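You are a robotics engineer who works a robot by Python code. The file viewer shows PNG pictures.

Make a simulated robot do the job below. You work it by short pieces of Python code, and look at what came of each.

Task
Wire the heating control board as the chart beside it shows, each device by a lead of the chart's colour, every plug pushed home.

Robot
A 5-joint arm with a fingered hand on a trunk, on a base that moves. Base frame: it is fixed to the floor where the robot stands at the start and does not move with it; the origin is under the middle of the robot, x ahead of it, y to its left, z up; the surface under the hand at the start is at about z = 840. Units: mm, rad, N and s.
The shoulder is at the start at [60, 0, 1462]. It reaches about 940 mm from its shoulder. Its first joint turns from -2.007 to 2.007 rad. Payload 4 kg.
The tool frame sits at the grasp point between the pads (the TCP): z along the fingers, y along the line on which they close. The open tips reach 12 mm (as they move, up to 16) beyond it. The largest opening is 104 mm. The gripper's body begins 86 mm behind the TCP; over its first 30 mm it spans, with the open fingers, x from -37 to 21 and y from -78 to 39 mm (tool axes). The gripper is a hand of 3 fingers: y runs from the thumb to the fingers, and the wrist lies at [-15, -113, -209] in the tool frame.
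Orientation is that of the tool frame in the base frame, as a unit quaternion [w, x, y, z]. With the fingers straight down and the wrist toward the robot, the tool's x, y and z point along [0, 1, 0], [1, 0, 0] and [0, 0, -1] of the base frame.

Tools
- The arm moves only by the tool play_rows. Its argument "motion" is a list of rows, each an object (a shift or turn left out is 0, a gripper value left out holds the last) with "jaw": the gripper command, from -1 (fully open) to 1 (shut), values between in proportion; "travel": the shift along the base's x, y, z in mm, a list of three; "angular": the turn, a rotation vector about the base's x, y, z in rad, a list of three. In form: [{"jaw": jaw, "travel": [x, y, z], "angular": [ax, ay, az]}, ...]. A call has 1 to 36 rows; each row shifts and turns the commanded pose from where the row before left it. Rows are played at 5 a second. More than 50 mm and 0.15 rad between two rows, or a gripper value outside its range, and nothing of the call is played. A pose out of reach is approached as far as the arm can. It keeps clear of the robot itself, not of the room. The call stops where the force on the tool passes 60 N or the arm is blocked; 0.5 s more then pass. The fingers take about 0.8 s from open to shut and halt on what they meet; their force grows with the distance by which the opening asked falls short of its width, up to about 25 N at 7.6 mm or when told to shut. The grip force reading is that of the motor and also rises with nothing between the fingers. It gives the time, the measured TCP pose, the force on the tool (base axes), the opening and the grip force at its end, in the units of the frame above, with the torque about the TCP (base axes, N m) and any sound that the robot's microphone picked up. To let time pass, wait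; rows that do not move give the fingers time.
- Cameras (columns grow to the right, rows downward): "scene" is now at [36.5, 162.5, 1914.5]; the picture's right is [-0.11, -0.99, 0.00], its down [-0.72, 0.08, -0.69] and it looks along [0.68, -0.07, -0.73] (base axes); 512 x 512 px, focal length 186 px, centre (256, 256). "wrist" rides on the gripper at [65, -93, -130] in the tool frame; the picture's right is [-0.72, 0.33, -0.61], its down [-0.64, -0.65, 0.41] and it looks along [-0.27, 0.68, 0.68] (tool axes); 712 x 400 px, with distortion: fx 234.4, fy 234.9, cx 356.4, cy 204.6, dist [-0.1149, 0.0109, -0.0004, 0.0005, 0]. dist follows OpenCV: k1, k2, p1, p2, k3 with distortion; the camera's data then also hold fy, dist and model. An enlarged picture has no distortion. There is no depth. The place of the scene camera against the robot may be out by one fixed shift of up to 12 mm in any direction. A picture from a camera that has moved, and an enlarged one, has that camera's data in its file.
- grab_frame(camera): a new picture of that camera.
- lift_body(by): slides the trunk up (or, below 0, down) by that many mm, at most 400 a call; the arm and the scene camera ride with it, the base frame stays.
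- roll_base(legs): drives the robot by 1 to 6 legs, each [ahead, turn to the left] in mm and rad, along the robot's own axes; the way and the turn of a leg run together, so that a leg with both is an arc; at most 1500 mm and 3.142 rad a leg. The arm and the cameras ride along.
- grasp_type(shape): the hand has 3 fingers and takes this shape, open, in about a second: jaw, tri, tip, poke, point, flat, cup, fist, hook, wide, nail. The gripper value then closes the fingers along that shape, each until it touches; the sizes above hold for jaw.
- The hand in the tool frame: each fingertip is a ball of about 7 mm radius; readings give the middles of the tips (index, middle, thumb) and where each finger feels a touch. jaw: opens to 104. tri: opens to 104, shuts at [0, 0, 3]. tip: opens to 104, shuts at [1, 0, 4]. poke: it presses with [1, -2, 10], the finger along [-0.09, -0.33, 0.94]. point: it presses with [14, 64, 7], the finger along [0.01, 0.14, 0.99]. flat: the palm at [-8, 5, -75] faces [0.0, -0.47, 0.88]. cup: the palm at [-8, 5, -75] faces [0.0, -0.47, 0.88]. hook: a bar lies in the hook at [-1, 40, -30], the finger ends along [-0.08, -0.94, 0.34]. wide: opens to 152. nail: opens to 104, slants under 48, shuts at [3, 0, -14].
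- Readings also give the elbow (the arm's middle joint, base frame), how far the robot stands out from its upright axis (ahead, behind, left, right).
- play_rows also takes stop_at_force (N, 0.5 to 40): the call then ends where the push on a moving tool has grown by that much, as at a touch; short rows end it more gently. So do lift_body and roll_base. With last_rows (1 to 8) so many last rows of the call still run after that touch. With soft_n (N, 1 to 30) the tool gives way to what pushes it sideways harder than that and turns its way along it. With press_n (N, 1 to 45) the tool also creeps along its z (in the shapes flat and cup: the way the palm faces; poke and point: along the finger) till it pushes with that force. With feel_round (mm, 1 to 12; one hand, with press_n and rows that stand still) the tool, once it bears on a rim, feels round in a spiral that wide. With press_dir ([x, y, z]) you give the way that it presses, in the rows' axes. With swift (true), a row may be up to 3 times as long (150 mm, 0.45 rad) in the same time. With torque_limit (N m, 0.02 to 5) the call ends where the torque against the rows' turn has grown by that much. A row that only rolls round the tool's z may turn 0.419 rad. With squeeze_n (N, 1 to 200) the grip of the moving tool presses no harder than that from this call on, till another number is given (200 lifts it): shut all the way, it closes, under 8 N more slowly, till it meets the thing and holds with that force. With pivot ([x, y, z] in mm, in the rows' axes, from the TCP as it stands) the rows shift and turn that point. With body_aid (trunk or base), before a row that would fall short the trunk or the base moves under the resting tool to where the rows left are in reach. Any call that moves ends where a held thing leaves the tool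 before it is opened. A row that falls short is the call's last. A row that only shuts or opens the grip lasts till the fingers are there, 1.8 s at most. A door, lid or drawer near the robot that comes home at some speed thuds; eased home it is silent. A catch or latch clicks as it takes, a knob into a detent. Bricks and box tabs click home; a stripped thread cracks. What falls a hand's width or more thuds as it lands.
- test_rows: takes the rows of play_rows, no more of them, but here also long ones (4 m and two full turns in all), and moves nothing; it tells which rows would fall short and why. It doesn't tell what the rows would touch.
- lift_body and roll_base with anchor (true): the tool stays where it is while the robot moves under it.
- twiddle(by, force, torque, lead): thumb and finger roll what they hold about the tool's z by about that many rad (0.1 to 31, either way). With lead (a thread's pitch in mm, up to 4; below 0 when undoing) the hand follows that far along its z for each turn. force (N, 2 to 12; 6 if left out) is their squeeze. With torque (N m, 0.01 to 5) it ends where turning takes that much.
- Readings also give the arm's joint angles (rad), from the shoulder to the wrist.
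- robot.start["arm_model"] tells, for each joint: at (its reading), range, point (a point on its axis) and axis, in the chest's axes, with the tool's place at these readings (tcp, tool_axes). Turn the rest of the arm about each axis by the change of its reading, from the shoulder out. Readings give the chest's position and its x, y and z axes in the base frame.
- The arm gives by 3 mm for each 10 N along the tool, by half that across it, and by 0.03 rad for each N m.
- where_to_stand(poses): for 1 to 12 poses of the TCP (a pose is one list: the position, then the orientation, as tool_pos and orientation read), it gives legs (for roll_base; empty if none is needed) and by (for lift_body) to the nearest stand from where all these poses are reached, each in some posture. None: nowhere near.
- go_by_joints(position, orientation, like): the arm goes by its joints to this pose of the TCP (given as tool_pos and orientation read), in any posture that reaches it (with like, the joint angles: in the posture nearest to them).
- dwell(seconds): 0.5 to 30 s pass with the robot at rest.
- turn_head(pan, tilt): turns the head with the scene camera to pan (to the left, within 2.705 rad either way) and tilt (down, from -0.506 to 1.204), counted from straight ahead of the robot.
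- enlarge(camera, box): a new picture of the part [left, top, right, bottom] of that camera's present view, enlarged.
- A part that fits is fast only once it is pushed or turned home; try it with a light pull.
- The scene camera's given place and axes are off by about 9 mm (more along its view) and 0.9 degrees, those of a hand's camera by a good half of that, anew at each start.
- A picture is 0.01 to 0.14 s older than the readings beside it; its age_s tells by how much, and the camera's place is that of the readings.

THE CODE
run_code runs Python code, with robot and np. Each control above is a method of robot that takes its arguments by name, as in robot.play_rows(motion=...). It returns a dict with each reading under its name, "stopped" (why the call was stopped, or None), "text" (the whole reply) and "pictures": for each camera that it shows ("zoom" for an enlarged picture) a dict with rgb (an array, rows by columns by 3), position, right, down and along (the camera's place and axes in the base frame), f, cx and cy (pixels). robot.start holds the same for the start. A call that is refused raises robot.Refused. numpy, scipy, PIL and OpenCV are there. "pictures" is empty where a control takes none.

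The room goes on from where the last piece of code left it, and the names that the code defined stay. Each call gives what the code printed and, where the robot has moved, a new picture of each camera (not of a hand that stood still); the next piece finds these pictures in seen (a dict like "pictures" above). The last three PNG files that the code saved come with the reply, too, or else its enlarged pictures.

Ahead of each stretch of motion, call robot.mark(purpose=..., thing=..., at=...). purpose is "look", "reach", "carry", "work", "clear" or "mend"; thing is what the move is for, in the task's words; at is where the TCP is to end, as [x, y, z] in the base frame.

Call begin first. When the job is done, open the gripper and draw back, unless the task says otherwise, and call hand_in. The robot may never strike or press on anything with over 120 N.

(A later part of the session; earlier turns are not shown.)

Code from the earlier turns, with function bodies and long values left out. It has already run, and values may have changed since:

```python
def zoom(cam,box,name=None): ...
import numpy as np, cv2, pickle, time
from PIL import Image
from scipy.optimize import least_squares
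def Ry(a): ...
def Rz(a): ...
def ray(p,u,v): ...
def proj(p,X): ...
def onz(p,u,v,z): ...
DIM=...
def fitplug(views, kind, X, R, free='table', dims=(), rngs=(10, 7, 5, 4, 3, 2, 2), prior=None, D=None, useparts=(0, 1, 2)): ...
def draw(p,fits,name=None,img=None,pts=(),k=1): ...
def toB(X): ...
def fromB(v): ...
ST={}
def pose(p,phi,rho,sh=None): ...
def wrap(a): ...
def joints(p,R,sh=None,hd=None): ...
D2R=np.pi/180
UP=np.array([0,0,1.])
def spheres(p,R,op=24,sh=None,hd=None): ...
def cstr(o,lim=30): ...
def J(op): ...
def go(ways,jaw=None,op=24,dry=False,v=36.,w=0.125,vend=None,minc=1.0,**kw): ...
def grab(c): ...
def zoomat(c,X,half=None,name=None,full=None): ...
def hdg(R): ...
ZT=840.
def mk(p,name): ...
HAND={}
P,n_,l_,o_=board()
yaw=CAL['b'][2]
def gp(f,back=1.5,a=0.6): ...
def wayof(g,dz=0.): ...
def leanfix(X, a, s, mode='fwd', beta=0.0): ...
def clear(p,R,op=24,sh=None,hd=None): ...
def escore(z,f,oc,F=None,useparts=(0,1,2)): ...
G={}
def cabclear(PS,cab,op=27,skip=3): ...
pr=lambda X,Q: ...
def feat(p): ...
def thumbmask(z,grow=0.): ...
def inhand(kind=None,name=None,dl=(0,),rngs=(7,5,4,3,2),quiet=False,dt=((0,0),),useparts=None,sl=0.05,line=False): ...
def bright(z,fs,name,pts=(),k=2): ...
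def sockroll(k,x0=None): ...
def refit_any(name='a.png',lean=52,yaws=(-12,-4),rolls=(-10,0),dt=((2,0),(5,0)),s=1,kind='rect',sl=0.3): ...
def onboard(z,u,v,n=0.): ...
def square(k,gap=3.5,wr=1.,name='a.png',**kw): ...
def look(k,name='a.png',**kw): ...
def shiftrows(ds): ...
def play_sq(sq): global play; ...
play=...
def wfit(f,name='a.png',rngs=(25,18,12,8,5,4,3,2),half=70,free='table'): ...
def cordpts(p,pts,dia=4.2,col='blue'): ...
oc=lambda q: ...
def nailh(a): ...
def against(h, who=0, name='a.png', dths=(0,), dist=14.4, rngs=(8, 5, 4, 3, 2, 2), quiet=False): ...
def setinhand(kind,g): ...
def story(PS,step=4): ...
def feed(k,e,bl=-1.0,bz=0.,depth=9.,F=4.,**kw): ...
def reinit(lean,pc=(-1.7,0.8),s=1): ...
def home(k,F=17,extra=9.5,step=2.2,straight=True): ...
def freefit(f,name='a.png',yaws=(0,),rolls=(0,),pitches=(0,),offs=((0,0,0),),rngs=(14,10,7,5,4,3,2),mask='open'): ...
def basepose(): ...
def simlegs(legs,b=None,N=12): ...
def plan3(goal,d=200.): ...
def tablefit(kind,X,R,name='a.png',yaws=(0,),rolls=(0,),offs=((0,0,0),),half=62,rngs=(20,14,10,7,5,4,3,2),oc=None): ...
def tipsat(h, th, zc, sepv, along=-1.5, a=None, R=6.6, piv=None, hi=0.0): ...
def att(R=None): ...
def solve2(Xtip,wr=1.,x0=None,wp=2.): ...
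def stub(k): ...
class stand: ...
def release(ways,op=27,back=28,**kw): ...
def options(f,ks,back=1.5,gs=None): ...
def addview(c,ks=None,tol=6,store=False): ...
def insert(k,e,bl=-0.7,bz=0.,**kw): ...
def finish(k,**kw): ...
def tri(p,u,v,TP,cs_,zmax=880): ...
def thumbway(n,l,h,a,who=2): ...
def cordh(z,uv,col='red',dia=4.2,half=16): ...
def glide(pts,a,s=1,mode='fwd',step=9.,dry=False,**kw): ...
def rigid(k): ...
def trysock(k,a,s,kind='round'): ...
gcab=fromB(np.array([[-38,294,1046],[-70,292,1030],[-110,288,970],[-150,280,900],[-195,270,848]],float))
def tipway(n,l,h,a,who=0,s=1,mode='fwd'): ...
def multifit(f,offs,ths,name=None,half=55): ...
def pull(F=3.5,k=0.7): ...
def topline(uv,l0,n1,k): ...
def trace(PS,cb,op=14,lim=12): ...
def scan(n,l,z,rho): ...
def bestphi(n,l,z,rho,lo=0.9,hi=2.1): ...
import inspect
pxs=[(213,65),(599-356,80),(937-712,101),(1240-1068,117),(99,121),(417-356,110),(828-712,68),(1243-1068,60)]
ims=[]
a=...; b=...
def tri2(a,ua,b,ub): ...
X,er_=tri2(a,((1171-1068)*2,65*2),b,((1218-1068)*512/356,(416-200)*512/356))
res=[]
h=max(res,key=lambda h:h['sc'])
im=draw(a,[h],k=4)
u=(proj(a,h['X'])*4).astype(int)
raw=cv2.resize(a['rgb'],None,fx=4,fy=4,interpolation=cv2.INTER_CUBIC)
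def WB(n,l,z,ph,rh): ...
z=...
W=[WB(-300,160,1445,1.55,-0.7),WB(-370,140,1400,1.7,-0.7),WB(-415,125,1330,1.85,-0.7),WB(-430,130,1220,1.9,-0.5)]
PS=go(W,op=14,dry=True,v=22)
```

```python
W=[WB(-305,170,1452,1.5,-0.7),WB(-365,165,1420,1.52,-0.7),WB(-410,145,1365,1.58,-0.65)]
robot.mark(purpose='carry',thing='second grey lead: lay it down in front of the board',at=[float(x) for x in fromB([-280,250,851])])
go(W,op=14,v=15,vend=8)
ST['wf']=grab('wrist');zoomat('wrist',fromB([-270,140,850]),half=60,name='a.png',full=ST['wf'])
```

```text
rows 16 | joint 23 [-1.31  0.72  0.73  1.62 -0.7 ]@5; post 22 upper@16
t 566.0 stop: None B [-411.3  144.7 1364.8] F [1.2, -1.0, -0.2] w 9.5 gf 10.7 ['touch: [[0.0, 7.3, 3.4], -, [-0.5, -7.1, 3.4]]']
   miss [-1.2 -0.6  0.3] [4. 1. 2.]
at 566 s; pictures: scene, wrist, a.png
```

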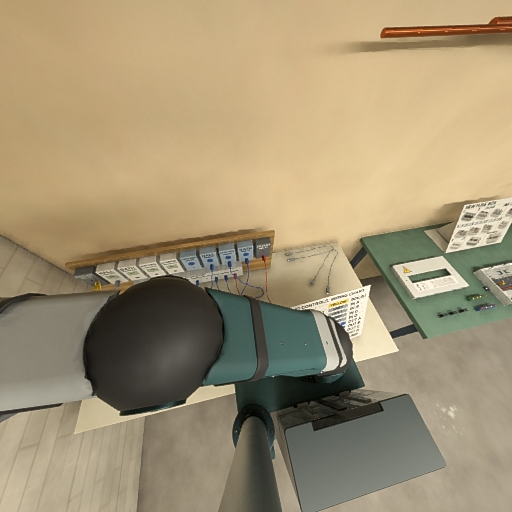

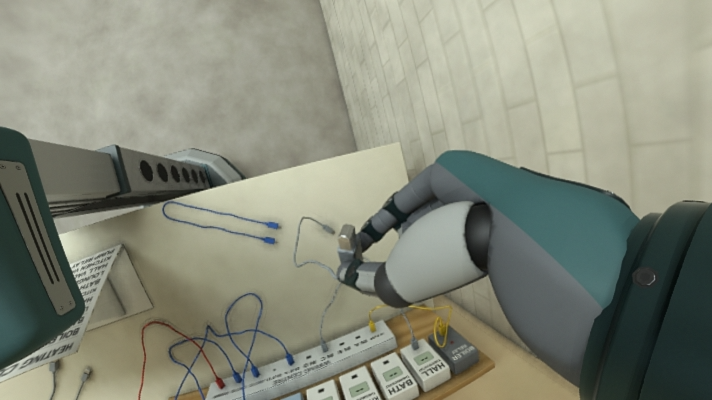

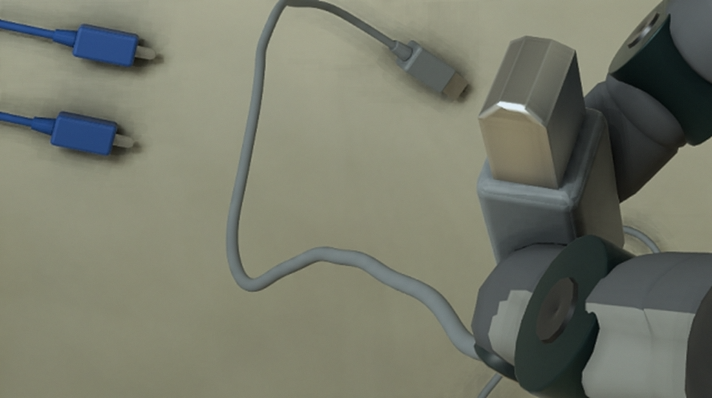

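```python
z=zoomat('wrist',fromB([-270,140,850]),half=60,full=ST['wf'])
print([np.round(toB(onz(z,u,v,846))) for u,v in [(430,67),(400,50),(465,90),(345,15),(295,2)]])
X=onz(z,430,67,846.35);t_=onz(z,465,90,846.35)-onz(z,400,50,846.35)
G['g2a']=tablefit('rect',X,Rz(np.arctan2(t_[1],t_[0])),rolls=(0,90),half=50,rngs=(8,6,4,3,2))
```

```text
[array([-321.,  190.,  846.]), array([-334.,  178.,  846.]), array([-304.,  204.,  846.]), array([-360.,  156.,  846.]), array([-373.,  134.,  846.])]
[0.48, 0.47] at [-322.   188.1  850.3] hd 39.1 pitch -15.0 roll -2.7
at 568 s; pictures: a.png
```

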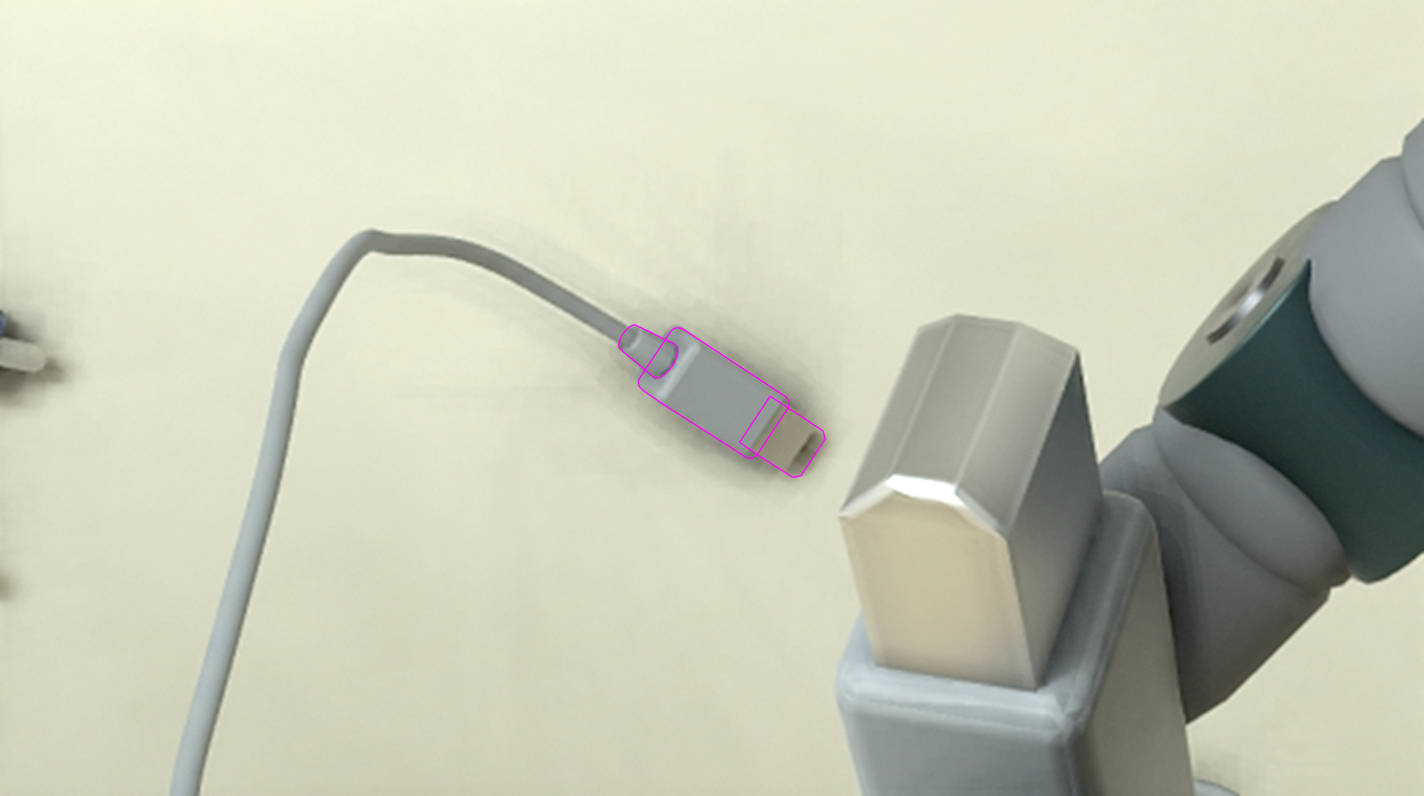

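```python
def putpose(n,l,th,h=6.35,x0=(1.5,2.4),wp=1.):
    X=fromB([n,l,ZT+h])
    def res(x):
        R=pose(x[:3],x[3],x[4]);Q=R@HAND['M'];return np.r_[x[:3]+R@HAND['t']-X,wrap(hdg(Q)-yaw-th*D2R)*100,Q[2,0]*100*wp]
    x=least_squares(res,np.r_[X,x0]).x;R=pose(x[:3],x[3],x[4]);Q=R@HAND['M']
    print('put',np.round(toB(x[:3]),1),np.round(x[3:],2),'roll %.0f'%np.degrees(np.arctan2(Q[2,1],Q[2,2])),cstr(clear(x[:3],R,14),30),'D %.0f'%joints(x[:3],R)[3]);return x
for nl in [(-320,252),(-325,245),(-335,245)]:
    g=leanfix(fromB([*nl,850.5]),32*D2R,1);th=np.degrees(wrap(g['th']-yaw));print(nl,'want',round(th),'D',round(g['D']));x=putpose(*nl,th,h=10)
W=[WB(-433,162,1335,1.62,-0.55),WB(-436,168,1250,1.7,0.1),WB(-436,215,1150,1.65,0.8),WB(-428,280,1040,1.55,1.5),WB(-385,275,930,1.45,2.1),x+[0,0,4,0,0]]
PS=go(W,op=14,dry=True,v=24);story(PS,3)
```

```text
(-320, 252) want 24 D 611
put [-320.5  249.4  854.3] [1.95 2.45] roll 27 tips -1 tip; table 12 idx; joint -68 [-1.34  1.86  0.21  1.45  2.45] D 765
(-325, 245) want 25 D 605
put [-325.5  242.4  854.3] [1.95 2.45] roll 27 tips -1 tip; table 12 idx; joint -60 [-1.35  1.86  0.21  1.44  2.45] D 758
(-335, 245) want 26 D 603
put [-335.4  242.4  854.3] [1.95 2.45] roll 27 tips -1 tip; table 12 idx; joint -58 [-1.36  1.86  0.21  1.44  2.45] D 756
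rows 32 | tips 3 tip@32; table 16 idx@32; joint -57 [-1.36  1.86  0.21  1.45  2.45]@32; post 18 upper@3
[-411.  145. 1365.] hd -151 pitch 13 roll 45
[-434.  163. 1326.] hd -158 pitch 14 roll 48
[-435.  166. 1281.] hd 180 pitch 13 roll 51
[-436.  171. 1236.] hd 159 pitch 11 roll 52
[-437.  195. 1185.] hd 138 pitch 9 roll 50
[-435.  227. 1132.] hd 117 pitch 10 roll 47
[-430.  269. 1075.] hd 96 pitch 12 roll 45
[-424.  279. 1013.] hd 75 pitch 16 roll 45
[-396.  276.  951.] hd 53 pitch 19 roll 48
[-364.  265.  894.] hd 36 pitch 13 roll 45
[-342.  248.  866.] hd 28 pitch 3 roll 32
at 568 s; pictures: none, as the robot has not moved
```

```python
def putphi(n,l,th,ph,rho0=2.4,gap=1.0):
    X=fromB([n,l,ZT+12])
    def res(x):
        R=pose(x[:3],ph,x[3]);Q=R@HAND['M'];return np.r_[x[:3]+R@HAND['t']-X,wrap(hdg(Q)-yaw-th*D2R)*100]
    x=least_squares(res,np.r_[X,rho0]).x;x=np.r_[x[:3],ph,x[3]];R=pose(x[:3],x[3],x[4]);Q=R@HAND['M']
    cs=np.array([[i*13.9,j*7.0,k*5.9] for i in(-1,1) for j in(-1,1) for k in(-1,1)]+[[-24,0,-3],[27,5,-4],[27,-5,-4]])
    low=(X+cs@Q.T)[:,2].min()-ZT;tp=clear(x[:3],R,14)['tips'][0];x[2]-=min(low,tp)-gap
    print('put',np.round(toB(x[:3]),1),np.round(x[3:],2),'pitch %.0f roll %.0f'%(np.degrees(np.arcsin(Q[2,0])),np.degrees(np.arctan2(Q[2,1],Q[2,2]))),'low %.1f tip %.1f'%(low,tp),'D %.0f'%joints(x[:3],R)[3]);return x
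for nl,ph in [((-375,222),1.6),((-375,222),1.65),((-385,215),1.68),((-360,228),1.57),((-395,210),1.72)]:
    g=leanfix(fromB([*nl,850.5]),32*D2R,1);th=np.degrees(wrap(g['th']-yaw));print(nl,'want',round(th),end=' ');putphi(*nl,th,ph)
print(np.round(HAND['M'],2),HAND['t'])
```

```text
(-375, 222) want 29 put [-375.4  218.1  859.4] [1.6  2.42] pitch 12 roll 43 low 0.2 tip -3.3 D 650
(-375, 222) want 29 put [-375.4  218.2  859.1] [1.65 2.42] pitch 10 roll 41 low 0.6 tip -2.8 D 661
(-385, 215) want 30 put [-385.3  211.3  858.9] [1.68 2.43] pitch 9 roll 40 low 0.9 tip -2.5 D 660
(-360, 228) want 28 put [-360.4  224.   859.6] [1.57 2.41] pitch 13 roll 45 low -0.0 tip -3.6 D 651
(-395, 210) want 31 put [-395.2  206.4  858.6] [1.72 2.43] pitch 8 roll 38 low 1.2 tip -2.0 D 663
[[ 0.97 -0.11 -0.21]
 [-0.08 -0.99  0.14]
 [-0.22 -0.12 -0.97]] [ 2.49 -0.75  4.32]
at 568 s; pictures: none, as the robot has not moved
```

```python
xput=putphi(-372,224,29,1.76)
W=[WB(-433,162,1335,1.62,-0.55),WB(-436,150,1260,1.7,0.0),WB(-436,165,1180,1.7,0.6)]
go(W,op=14,v=24,vend=12)
ST['wf']=grab('wrist');zoomat('wrist',fromB([-380,170,850]),half=90,name='a.png',full=ST['wf'])
```

```text
put [-372.3  220.6  858.3] [1.76 2.43] pitch 6 roll 36 low 1.6 tip -1.6 D 687
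rows 14 | post 18 upper@3
t 571.3 stop: None B [-435.2  166.6 1179.5] F [0.3, -0.1, -0.2] w 9.4 gf 11.3 ['touch: [[-0.1, 8.4, 4.4], -, [0.4, -6.7, 2.7]]']
   miss [ 0.2  1.  -0.6] [-3. -0.  2.]
at 572 s; pictures: scene, wrist, a.png
```

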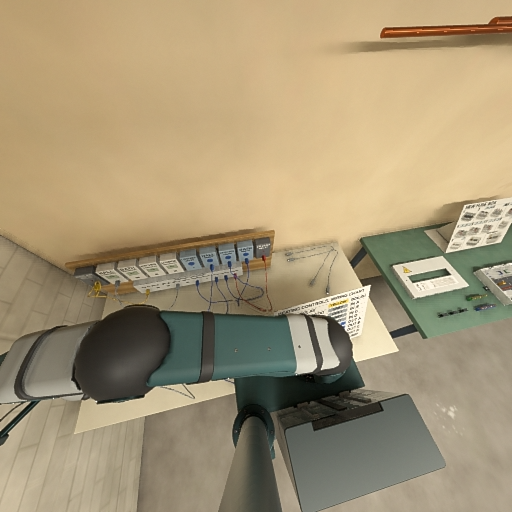

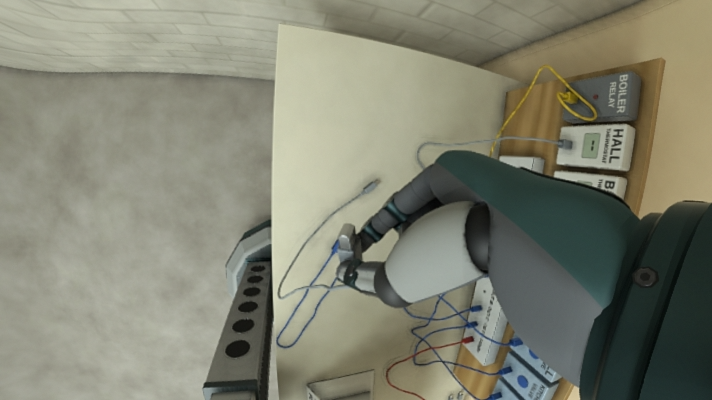

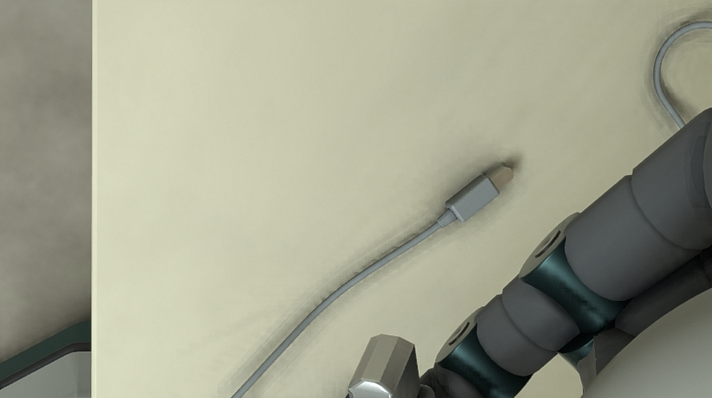

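```python
z=zoomat('wrist',fromB([-380,170,850]),half=90,full=ST['wf']);X=onz(z,473,200,847)
h=tablefit('rect',X,G['g2a']['R']@Ry(-15*D2R),rolls=(0,45,90,-45),half=40,rngs=(10,8,6,4,3,2))
Image.fromarray(h['z']['rgb']).save('b.png')
print([np.round(toB(onz(ST['wf'],u,v,843))) for u,v in [(340,207),(310,237),(290,265),(279,295)]])
```

```text
[0.56, 0.55, 0.53, 0.51] at [-316.3  174.4  852.4] hd 44.2 pitch 13.2 roll 54.8
[array([-378.,  129.,  843.]), array([-440.,   62.,  843.]), array([-482.,   -1.,  843.]), array([-506.,  -74.,  843.])]
at 573 s; pictures: a.png, b.png
```

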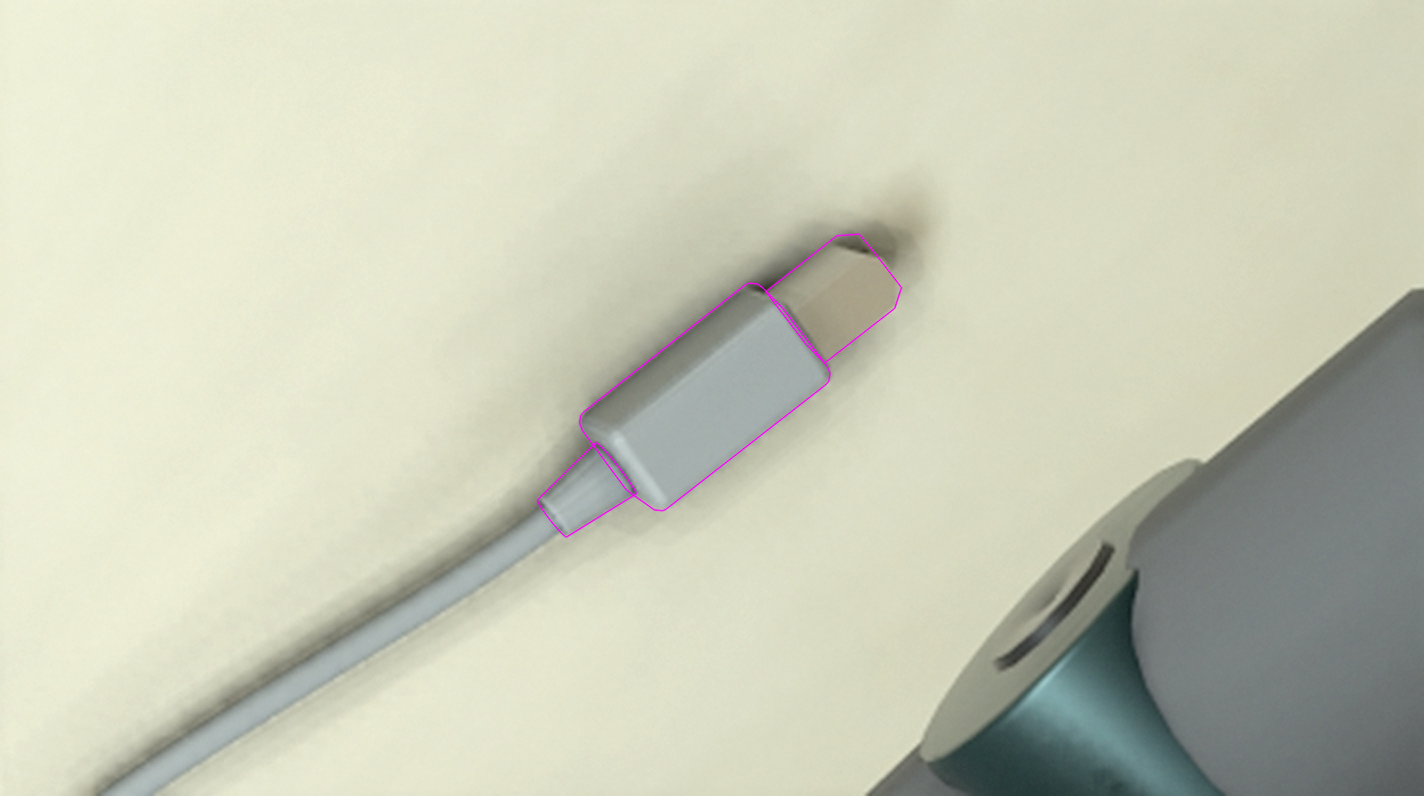

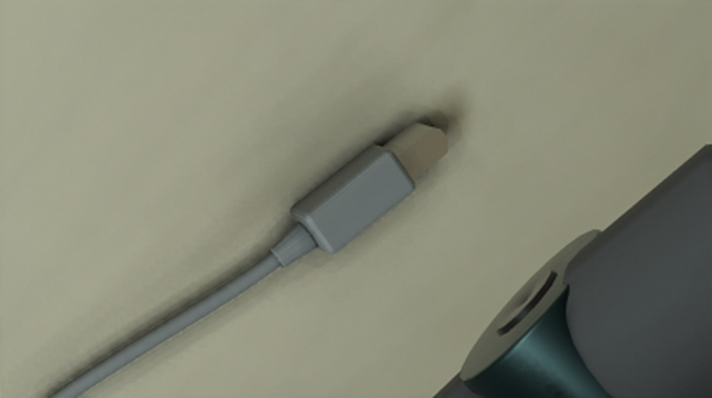

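```python
W=[WB(-436,225,1160,1.62,0.6),WB(-436,295,1120,1.5,0.65)]
go(W,op=14,v=24,vend=12)
ST['wf']=grab('wrist');z=zoomat('wrist',fromB([-380,170,850]),half=110,name='b.png',full=ST['wf'])
h=tablefit('rect',h['X'],Rz(hdg(h['R'])),rolls=(0,45,90),yaws=(0,-20),half=40,rngs=(24,16,10,8,6,4,3,2))
```

```text
rows 8 | joint 12 [-1.49  1.31  0.58  1.18  0.65]@8; post 27 upper@8
t 574.6 stop: None B [-437.1  295.1 1120.3] F [0.2, 0.2, -1.1] w 9.6 gf 10.9 ['touch: [[-0.1, 7.2, 4.1], -, [-0.8, -8.6, 3.1]]']
   miss [-0.4 -0.5  1. ] [-1.  0.  0.]
[0, 0, 0, 0, 0, 0] at [-316.3  174.4  847.2] hd 44.2 pitch -0.0 roll 1.5
at 575 s; pictures: scene, wrist, b.png, a.png
```

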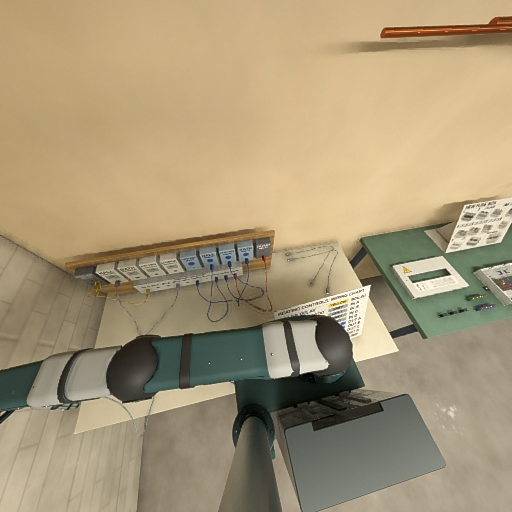

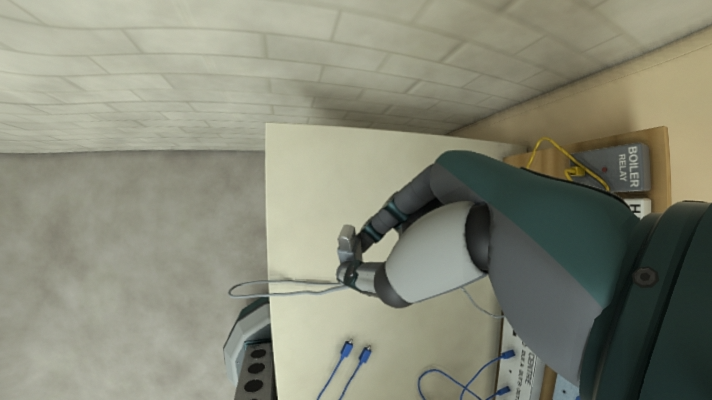

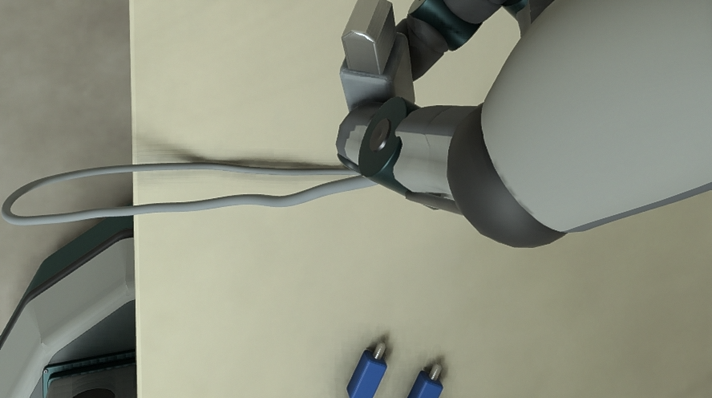

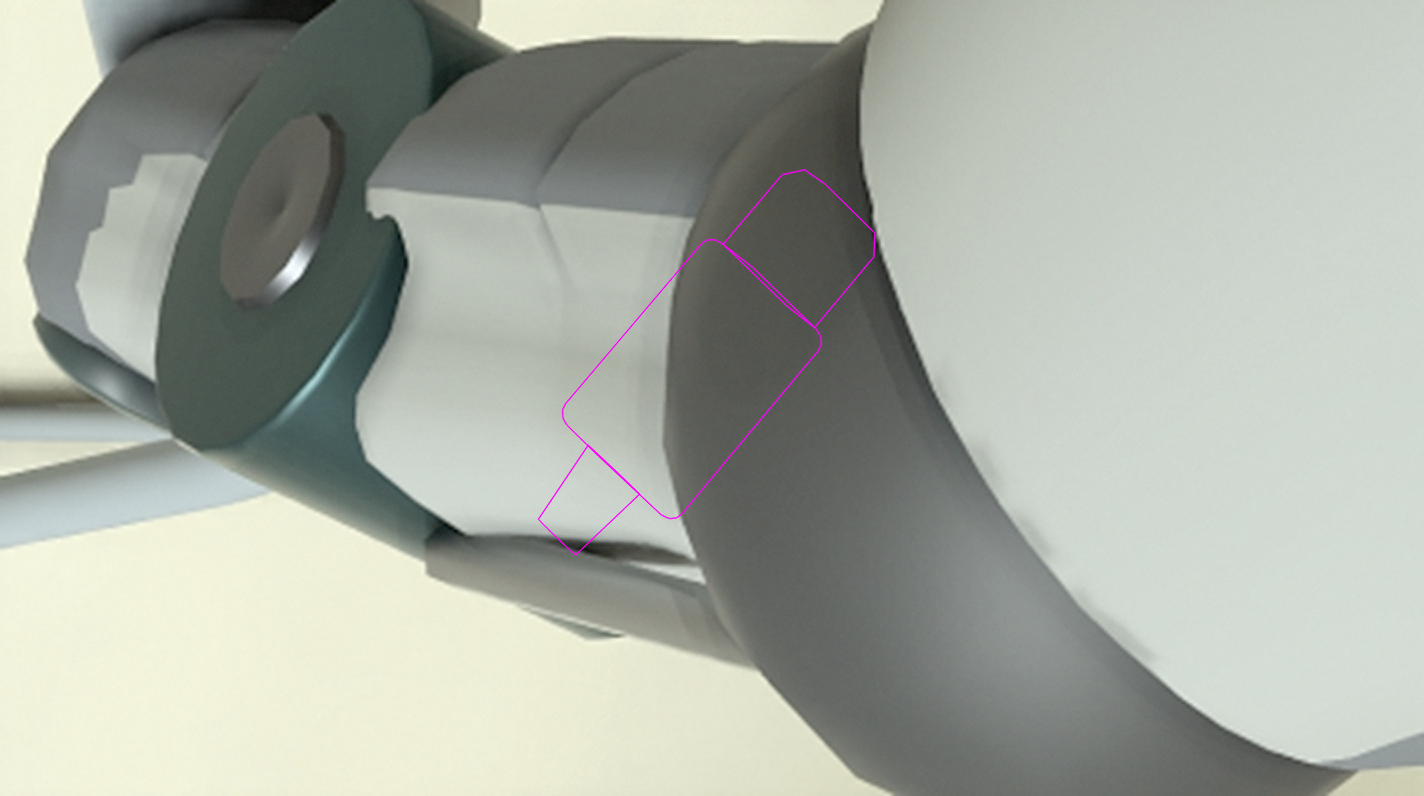

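```python
xput=putphi(-322,243,25,1.62)
W=[WB(-425,300,1035,1.48,1.25),WB(-385,280,945,1.48,1.9),WB(-338,250,885,1.57,2.33)]
PS=go(W,op=14,v=24,dry=True);story(PS,3)
go(W,op=14,v=24,vend=8)
ST['wf']=grab('wrist');z=zoomat('wrist',fromB([-340,190,850]),half=130,name='b.png',full=ST['wf'])
```

```text
put [-322.6  239.1  859.3] [1.62 2.41] pitch 11 roll 42 low 0.4 tip -3.1 D 681
rows 17 | tips 26 tip@17; joint 13 [-1.49  1.31  0.6   1.16  0.71]@1; post 27 upper@1
[-436.  294. 1121.] hd 135 pitch 16 roll 42
[-433.  299. 1083.] hd 119 pitch 17 roll 42
[-424.  300. 1032.] hd 97 pitch 18 roll 44
[-406.  292.  983.] hd 76 pitch 18 roll 45
[-379.  277.  936.] hd 54 pitch 17 roll 47
[-350.  258.  897.] hd 36 pitch 14 roll 46
rows 17 | tips 26 tip@17; joint 13 [-1.49  1.31  0.6   1.16  0.7 ]@1; post 27 upper@1
t 578.7 stop: None B [-337.3  249.4  883.8] F [0.8, 0.7, -0.1] w 9.6 gf 11.7 ['touch: [[0.9, 6.8, 3.9], -, [1.5, -8.0, 2.7]]']
   miss [ 1.6 -0.6 -0.6] [-0. -1.  3.]
at 579 s; pictures: scene, wrist, b.png
```

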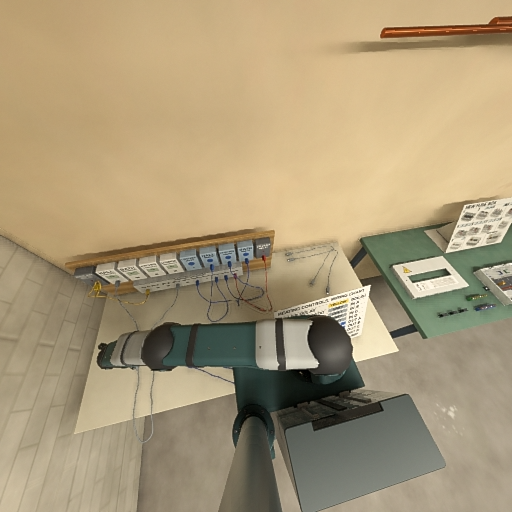

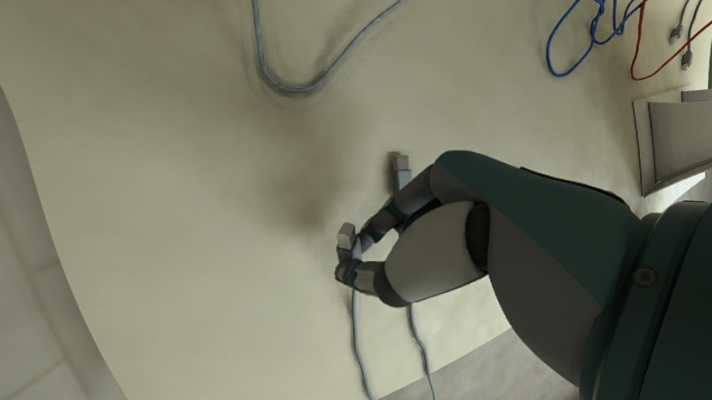

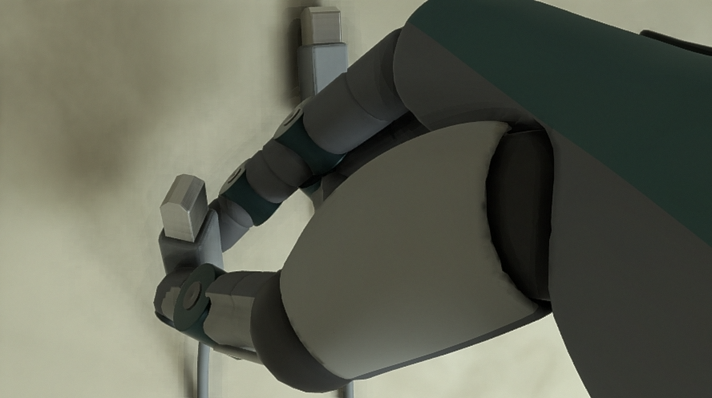

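```python
X=onz(z,323,65,849);t_=onz(z,321,10,848)-onz(z,324,85,848)
G['g2a']=tablefit('rect',X,Rz(np.arctan2(t_[1],t_[0])),rolls=(0,),half=50,rngs=(20,14,10,8,6,4,3,2),oc=mk(zoomat('wrist',X,half=50,full=ST['wf']),'shut'))
print(np.degrees(wrap(leanfix(G['g2a']['X'],34*D2R,1)['th']-yaw)))
```

```text
[0.35] at [-295.6  187.   852.6] hd -22.1 pitch -24.9 roll -9.7
22.55954335834696
at 579 s; pictures: a.png
```

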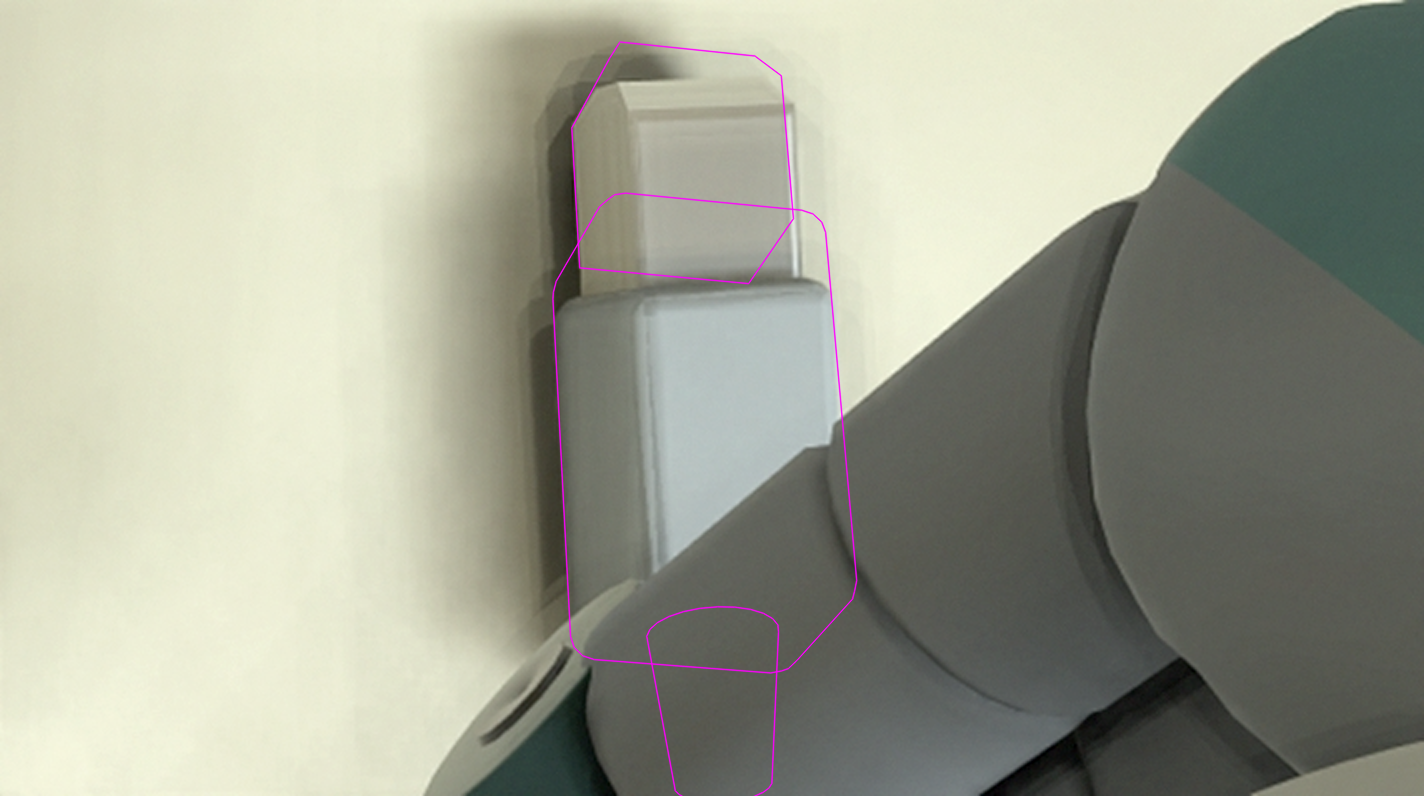

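```python
f0_=dict(kind='rect',X=fromB([-302,189,846.35]),R=Rz(yaw-10*D2R))
G['g2a']=multifit(f0_,[(0,0),(-4,0),(4,0)],[0,-6,6],name='a.png',half=50)
print([np.round(toB(onz(ST['wf'],u,v,843))) for u,v in [(255,10),(262,70),(290,93),(325,78),(360,35),(400,3)]])
xput=putphi(-268,238,3,1.6,rho0=2.7)
C,rr,nm,q,m=spheres(xput[:3],pose(xput[:3],*xput[3:]),22)
for c,r_,n__ in list(zip(toB(C),rr,nm))[:11]: print(n__,np.round(c[:2]),round(c[2]-ZT-r_))
```

```text
[-301.7  186.6  846.4] heading -9.2 [0.23, 0.23, 0.22, 0.22, 0.22]
[array([-132.,  277.,  843.]), array([-183.,  281.,  843.]), array([-205.,  263.,  843.]), array([-197.,  232.,  843.]), array([-161.,  192.,  843.]), array([-130.,  143.,  843.])]
put [-270.1  234.6  859.4] [1.6  2.73] pitch 12 roll 43 low 0.1 tip -3.3 D 683
tip [-268.  222.] -1
tip [-272.  251.] 20
idx [-263.  204.] 8
idx [-258.  182.] 21
idx [-253.  169.] 44
thb [-271.  246.] 40
thb [-270.  241.] 66
thb [-271.  230.] 91
mid [-276.  210.] 50
mid [-278.  197.] 27
mid [-276.  173.] 42
at 579 s; pictures: a.png
```

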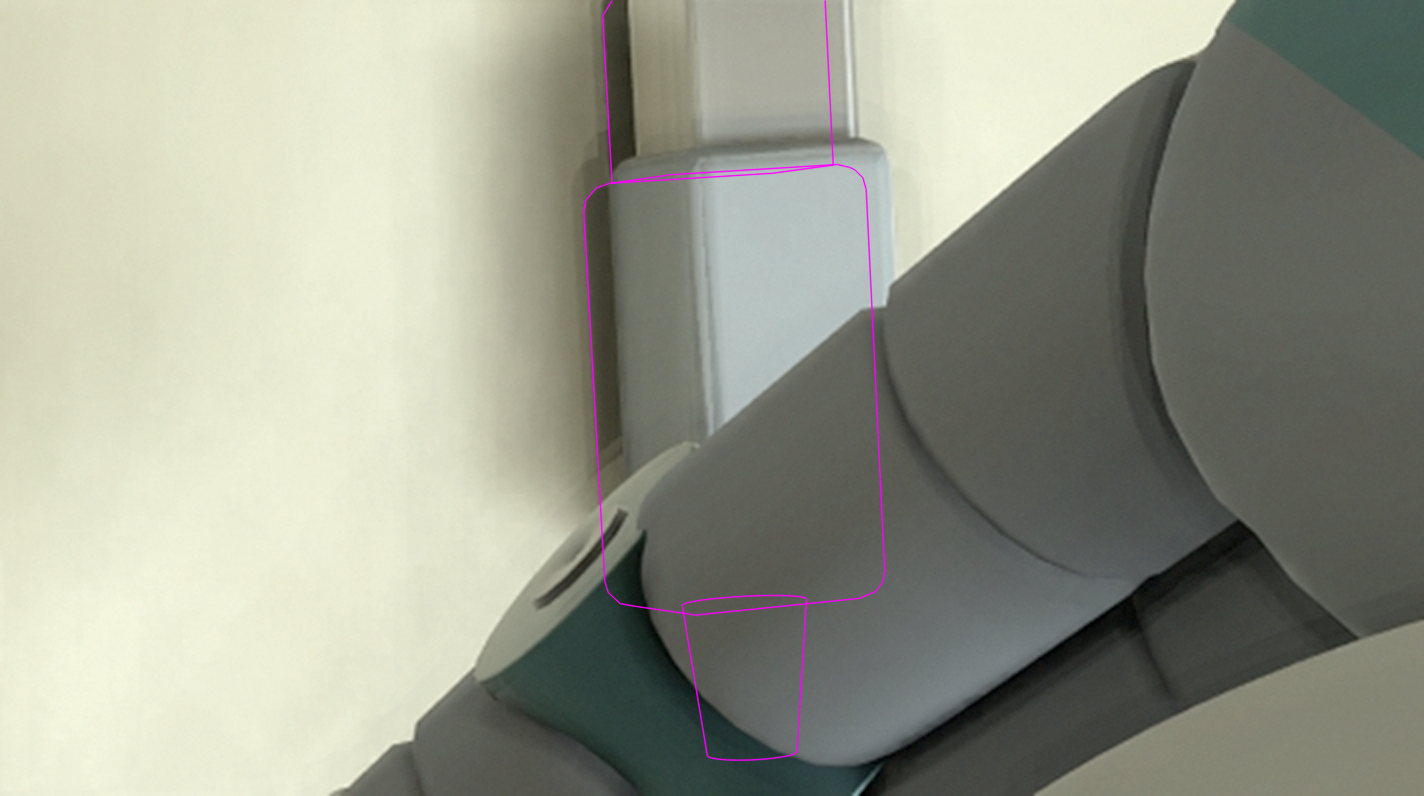

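```python
xput=putphi(-266,241,2,1.6,rho0=2.7)
xm_=xput+np.r_[-n_*22+UP*14,0,-0.12]
go([xm_,xput+[0,0,1.0,0,0]],op=14,v=18,vend=3)
robot.mark(purpose='clear',thing='let go of the grey plug',at=[float(x) for x in ST['p']+UP*40])
rows=shiftrows([UP*2.5,UP*5]);rows[0]['jaw']=J(18);rows[1]['jaw']=J(23)
play(rows+[{}])
ST['wf']=grab('wrist');z=zoomat('wrist',ST['p'],half=100,name='b.png',full=ST['wf'])
```

```text
put [-268.1  237.7  859.4] [1.6  2.75] pitch 12 roll 43 low 0.1 tip -3.3 D 686
rows 8 | tips 2 tip@8; table 11 idx@8; joint 12 [-1.28  1.7   0.59  0.88  2.75]@8
t 580.7 stop: None B [-268.3  238.2  860.7] F [-0.5, -0.1, 0.3] w 9.3 gf 11.9 []
   miss [-0.1  0.3  0.2] [-2. -2. -4.]
t 581.8 stop: None B [-269.4  237.6  864.7] F [-0.4, -0.6, -0.3] w 22.7 gf 0.1 []
at 582 s; pictures: scene, wrist, b.png
```

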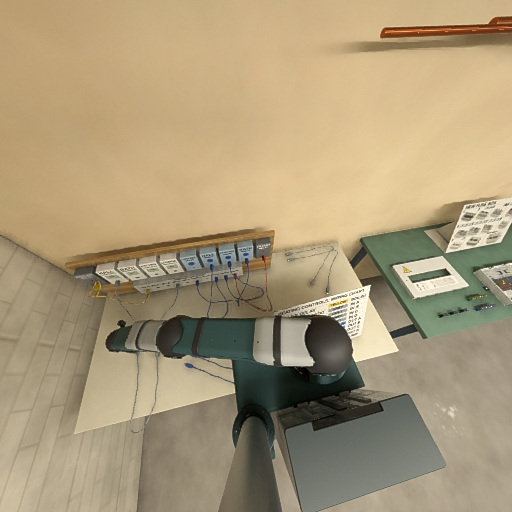

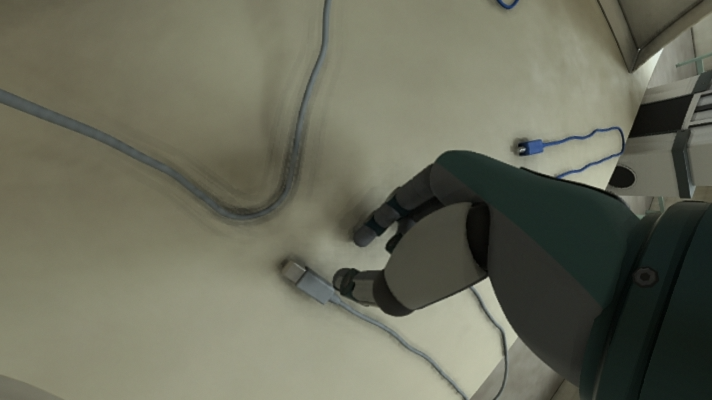

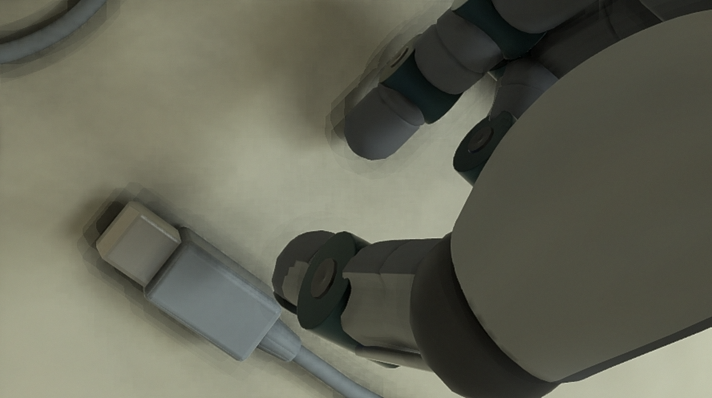

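```python
X=onz(z,215,290,846.35);t_=onz(z,125,232,848)-onz(z,265,330,848)
G['g2b']=multifit(dict(kind='rect',X=X,R=Rz(np.arctan2(t_[1],t_[0]))),[(0,0),(-3,0),(3,0)],[0,-6,6],name='a.png',half=50)
for nm_,a in (('g2b',32),('g2a',34)):
    g=leanfix(gp(G[nm_]),a*D2R,1);print(nm_,'want',np.degrees(wrap(g['th']-yaw)),g['phi'],g['rho'],g['D'],cstr(clear(g['p'],g['R'],27)))
print([np.round(toB(onz(ST['wf'],u,v,843))) for u,v in [(380,324),(420,352),(460,395),(472,288),(503,335),(500,395)]])
```

```text
[-269.4  275.4  846.4] heading 6.7 [0.63, 0.63, 0.63, 0.63, 0.53]
g2b want 20.772569622400137 0.7441001598622508 -0.8043588260067781 639.4736873564232 tips 3 tip; table 17 idx
g2a want 23.27117371115916 0.7236558726928595 -0.8424631169958988 561.4365213786336 tips 3 tip; table 16 idx
[array([-340.,  264.,  843.]), array([-398.,  259.,  843.]), array([-493.,  267.,  843.]), array([-397.,  178.,  843.]), array([-486.,  183.,  843.]), array([-563.,  236.,  843.])]
at 582 s; pictures: a.png
```

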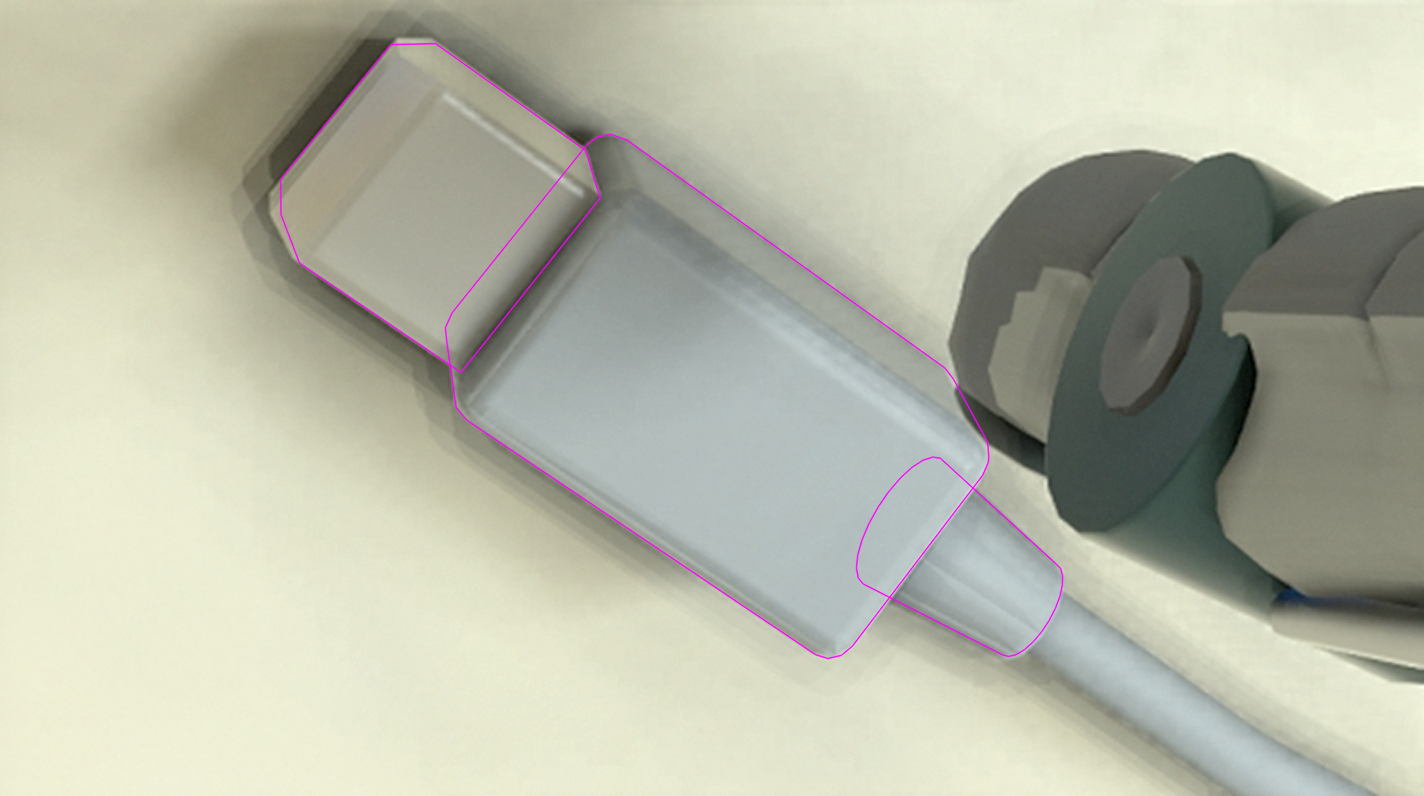

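```python
g=leanfix(gp(G['g2a']),34*D2R,1)
W=[WB(-275,228,905,1.5,2.35),WB(-292,205,935,1.15,0.9),WB(-305,185,905,0.8,-0.5),wayof(g,26)]
robot.mark(purpose='reach',thing='right plug of the second grey lead',at=[float(x) for x in g['p']])
PS=go(W,op=27,dry=True,w=0.14);print(cabclear(PS,gcab))
go(W,op=27,jaw=J(27),w=0.14)
ST['wf']=grab('wrist')
G['g2a']=multifit(G['g2a'],[(0,0),(6,0),(-6,0),(0,6),(0,-6)],[0,10,-10],name='a.png',half=60)
```

```text
rows 30 | tips 11 tip@1; table 20 idx@1; joint 22 [-1.28  1.62  0.72  0.82  2.69]@1
(np.float64(88.4), 'tip', 3)
rows 30 | tips 11 tip@1; table 20 idx@1; joint 22 [-1.28  1.62  0.72  0.82  2.69]@1
t 588.0 stop: None B [-305.1  185.9  879.3] F [-0.8, -0.5, -0.1] w 26.5 gf 0.0 []
   miss [0.4 0.3 0.1] [-5. -0.  2.]
[-300.4  184.9  846.4] heading 1.8 [0.57, 0.57, 0.57, 0.57, 0.57]
at 588 s; pictures: scene, wrist, a.png
```

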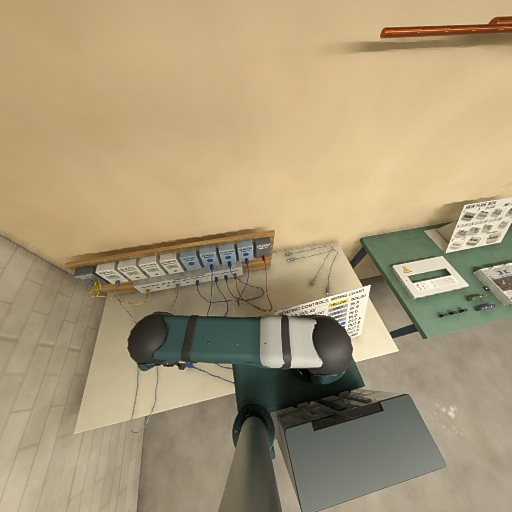

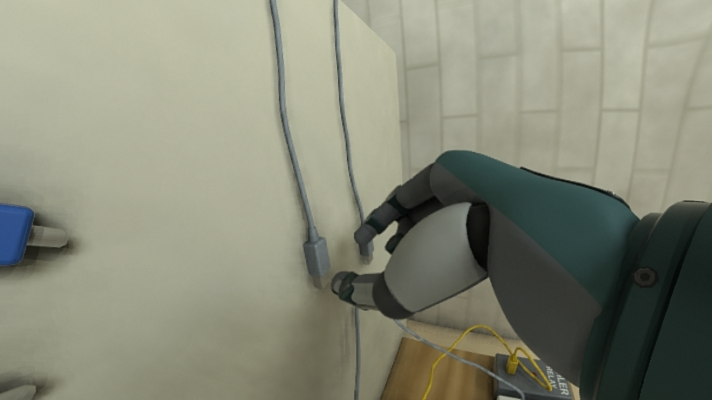

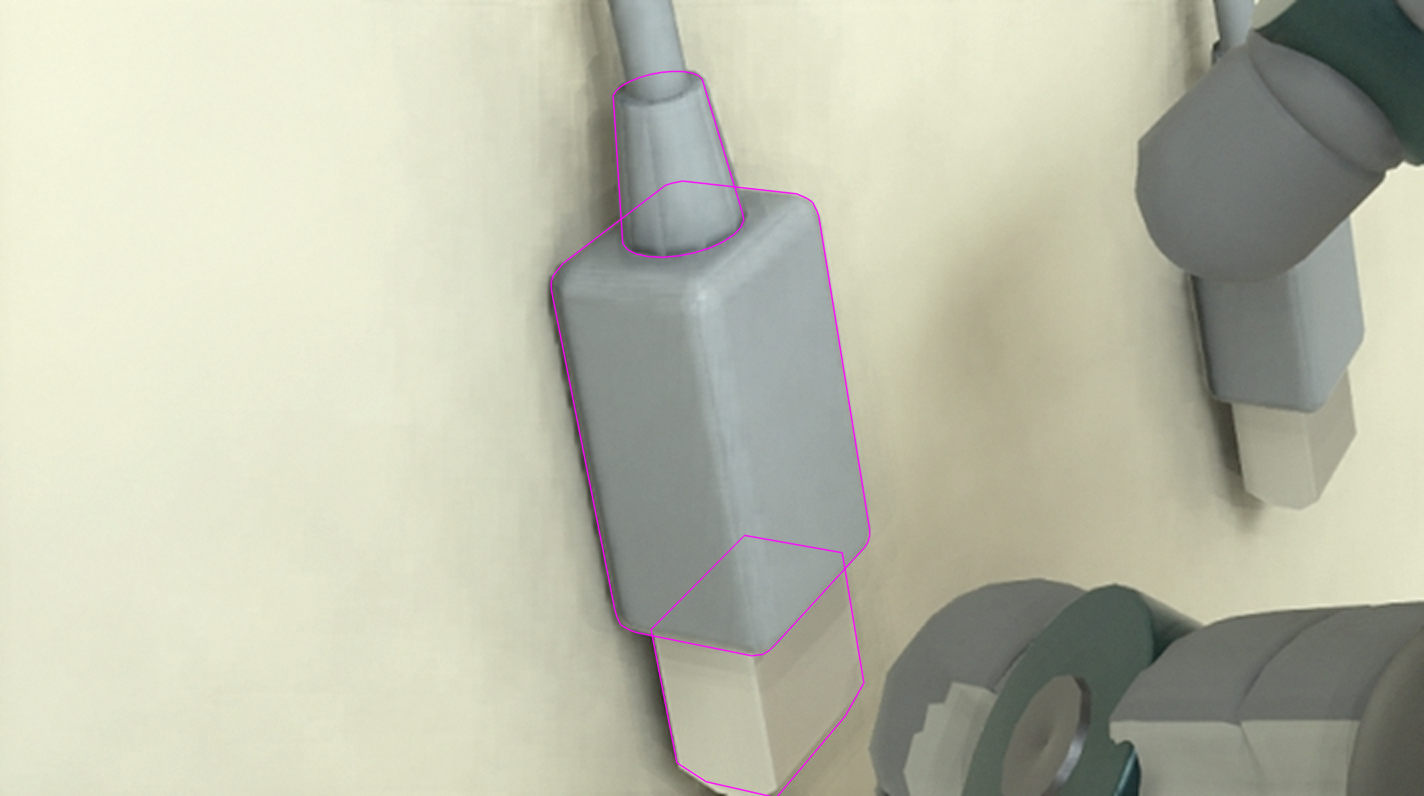

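```python
def plugpt(f,al,la):
    B=toB(f['X']+f['R'][:,0]*al+np.cross(UP,f['R'][:,0])*la);return B[0],B[1]
f=G['g2a'];print(ST['r']['fingertips'])
w1=tipway(*plugpt(f,18,-18),24,34,who=2);w2=tipway(*plugpt(f,18,-17),12,34,who=2);w3=tipway(*plugpt(f,19,-1),11.5,34,who=2)
robot.mark(purpose='reach',thing='right plug of the second grey lead: turn its nose toward the pinch',at=[float(x) for x in w3[:3]])
go([w1,w2],op=27,v=16,vend=5)
go([w3],op=27,v=6,vend=3)
ST['wf']=grab('wrist')
f1=dict(kind='rect',X=f['X']+l_*3,R=Rz(18*D2R)@f['R'])
G['g2a']=multifit(f1,[(0,0),(0,4),(0,-3)],[0,8,-8],name='a.png',half=60)
```

```text
[[-0.7, 20.1, 3.6], [-8.9, -2.7, -46.4], [0.5, -21.8, 3.3]]
rows 4 | tips 4 tip@4; table 17 idx@4
t 589.3 stop: None B [-292.9  188.5  855.9] F [0.4, -0.1, 0.5] w 26.5 gf 0.0 []
   miss [-1.3  0.2  0.7] [ 4. -0.  2.]
rows 5 | tips 4 tip@5; table 17 idx@5
t 590.6 stop: None B [-290.5  204.3  854.7] F [-0.9, 0.2, 0.0] w 26.5 gf 0.0 []
   miss [0.5 0.2 0.6] [ 4.  2. -1.]
[-300.1  193.4  846.4] heading 32.8 [0.2, 0.18, 0.16, 0.16, 0.16]
at 591 s; pictures: scene, wrist, a.png
```

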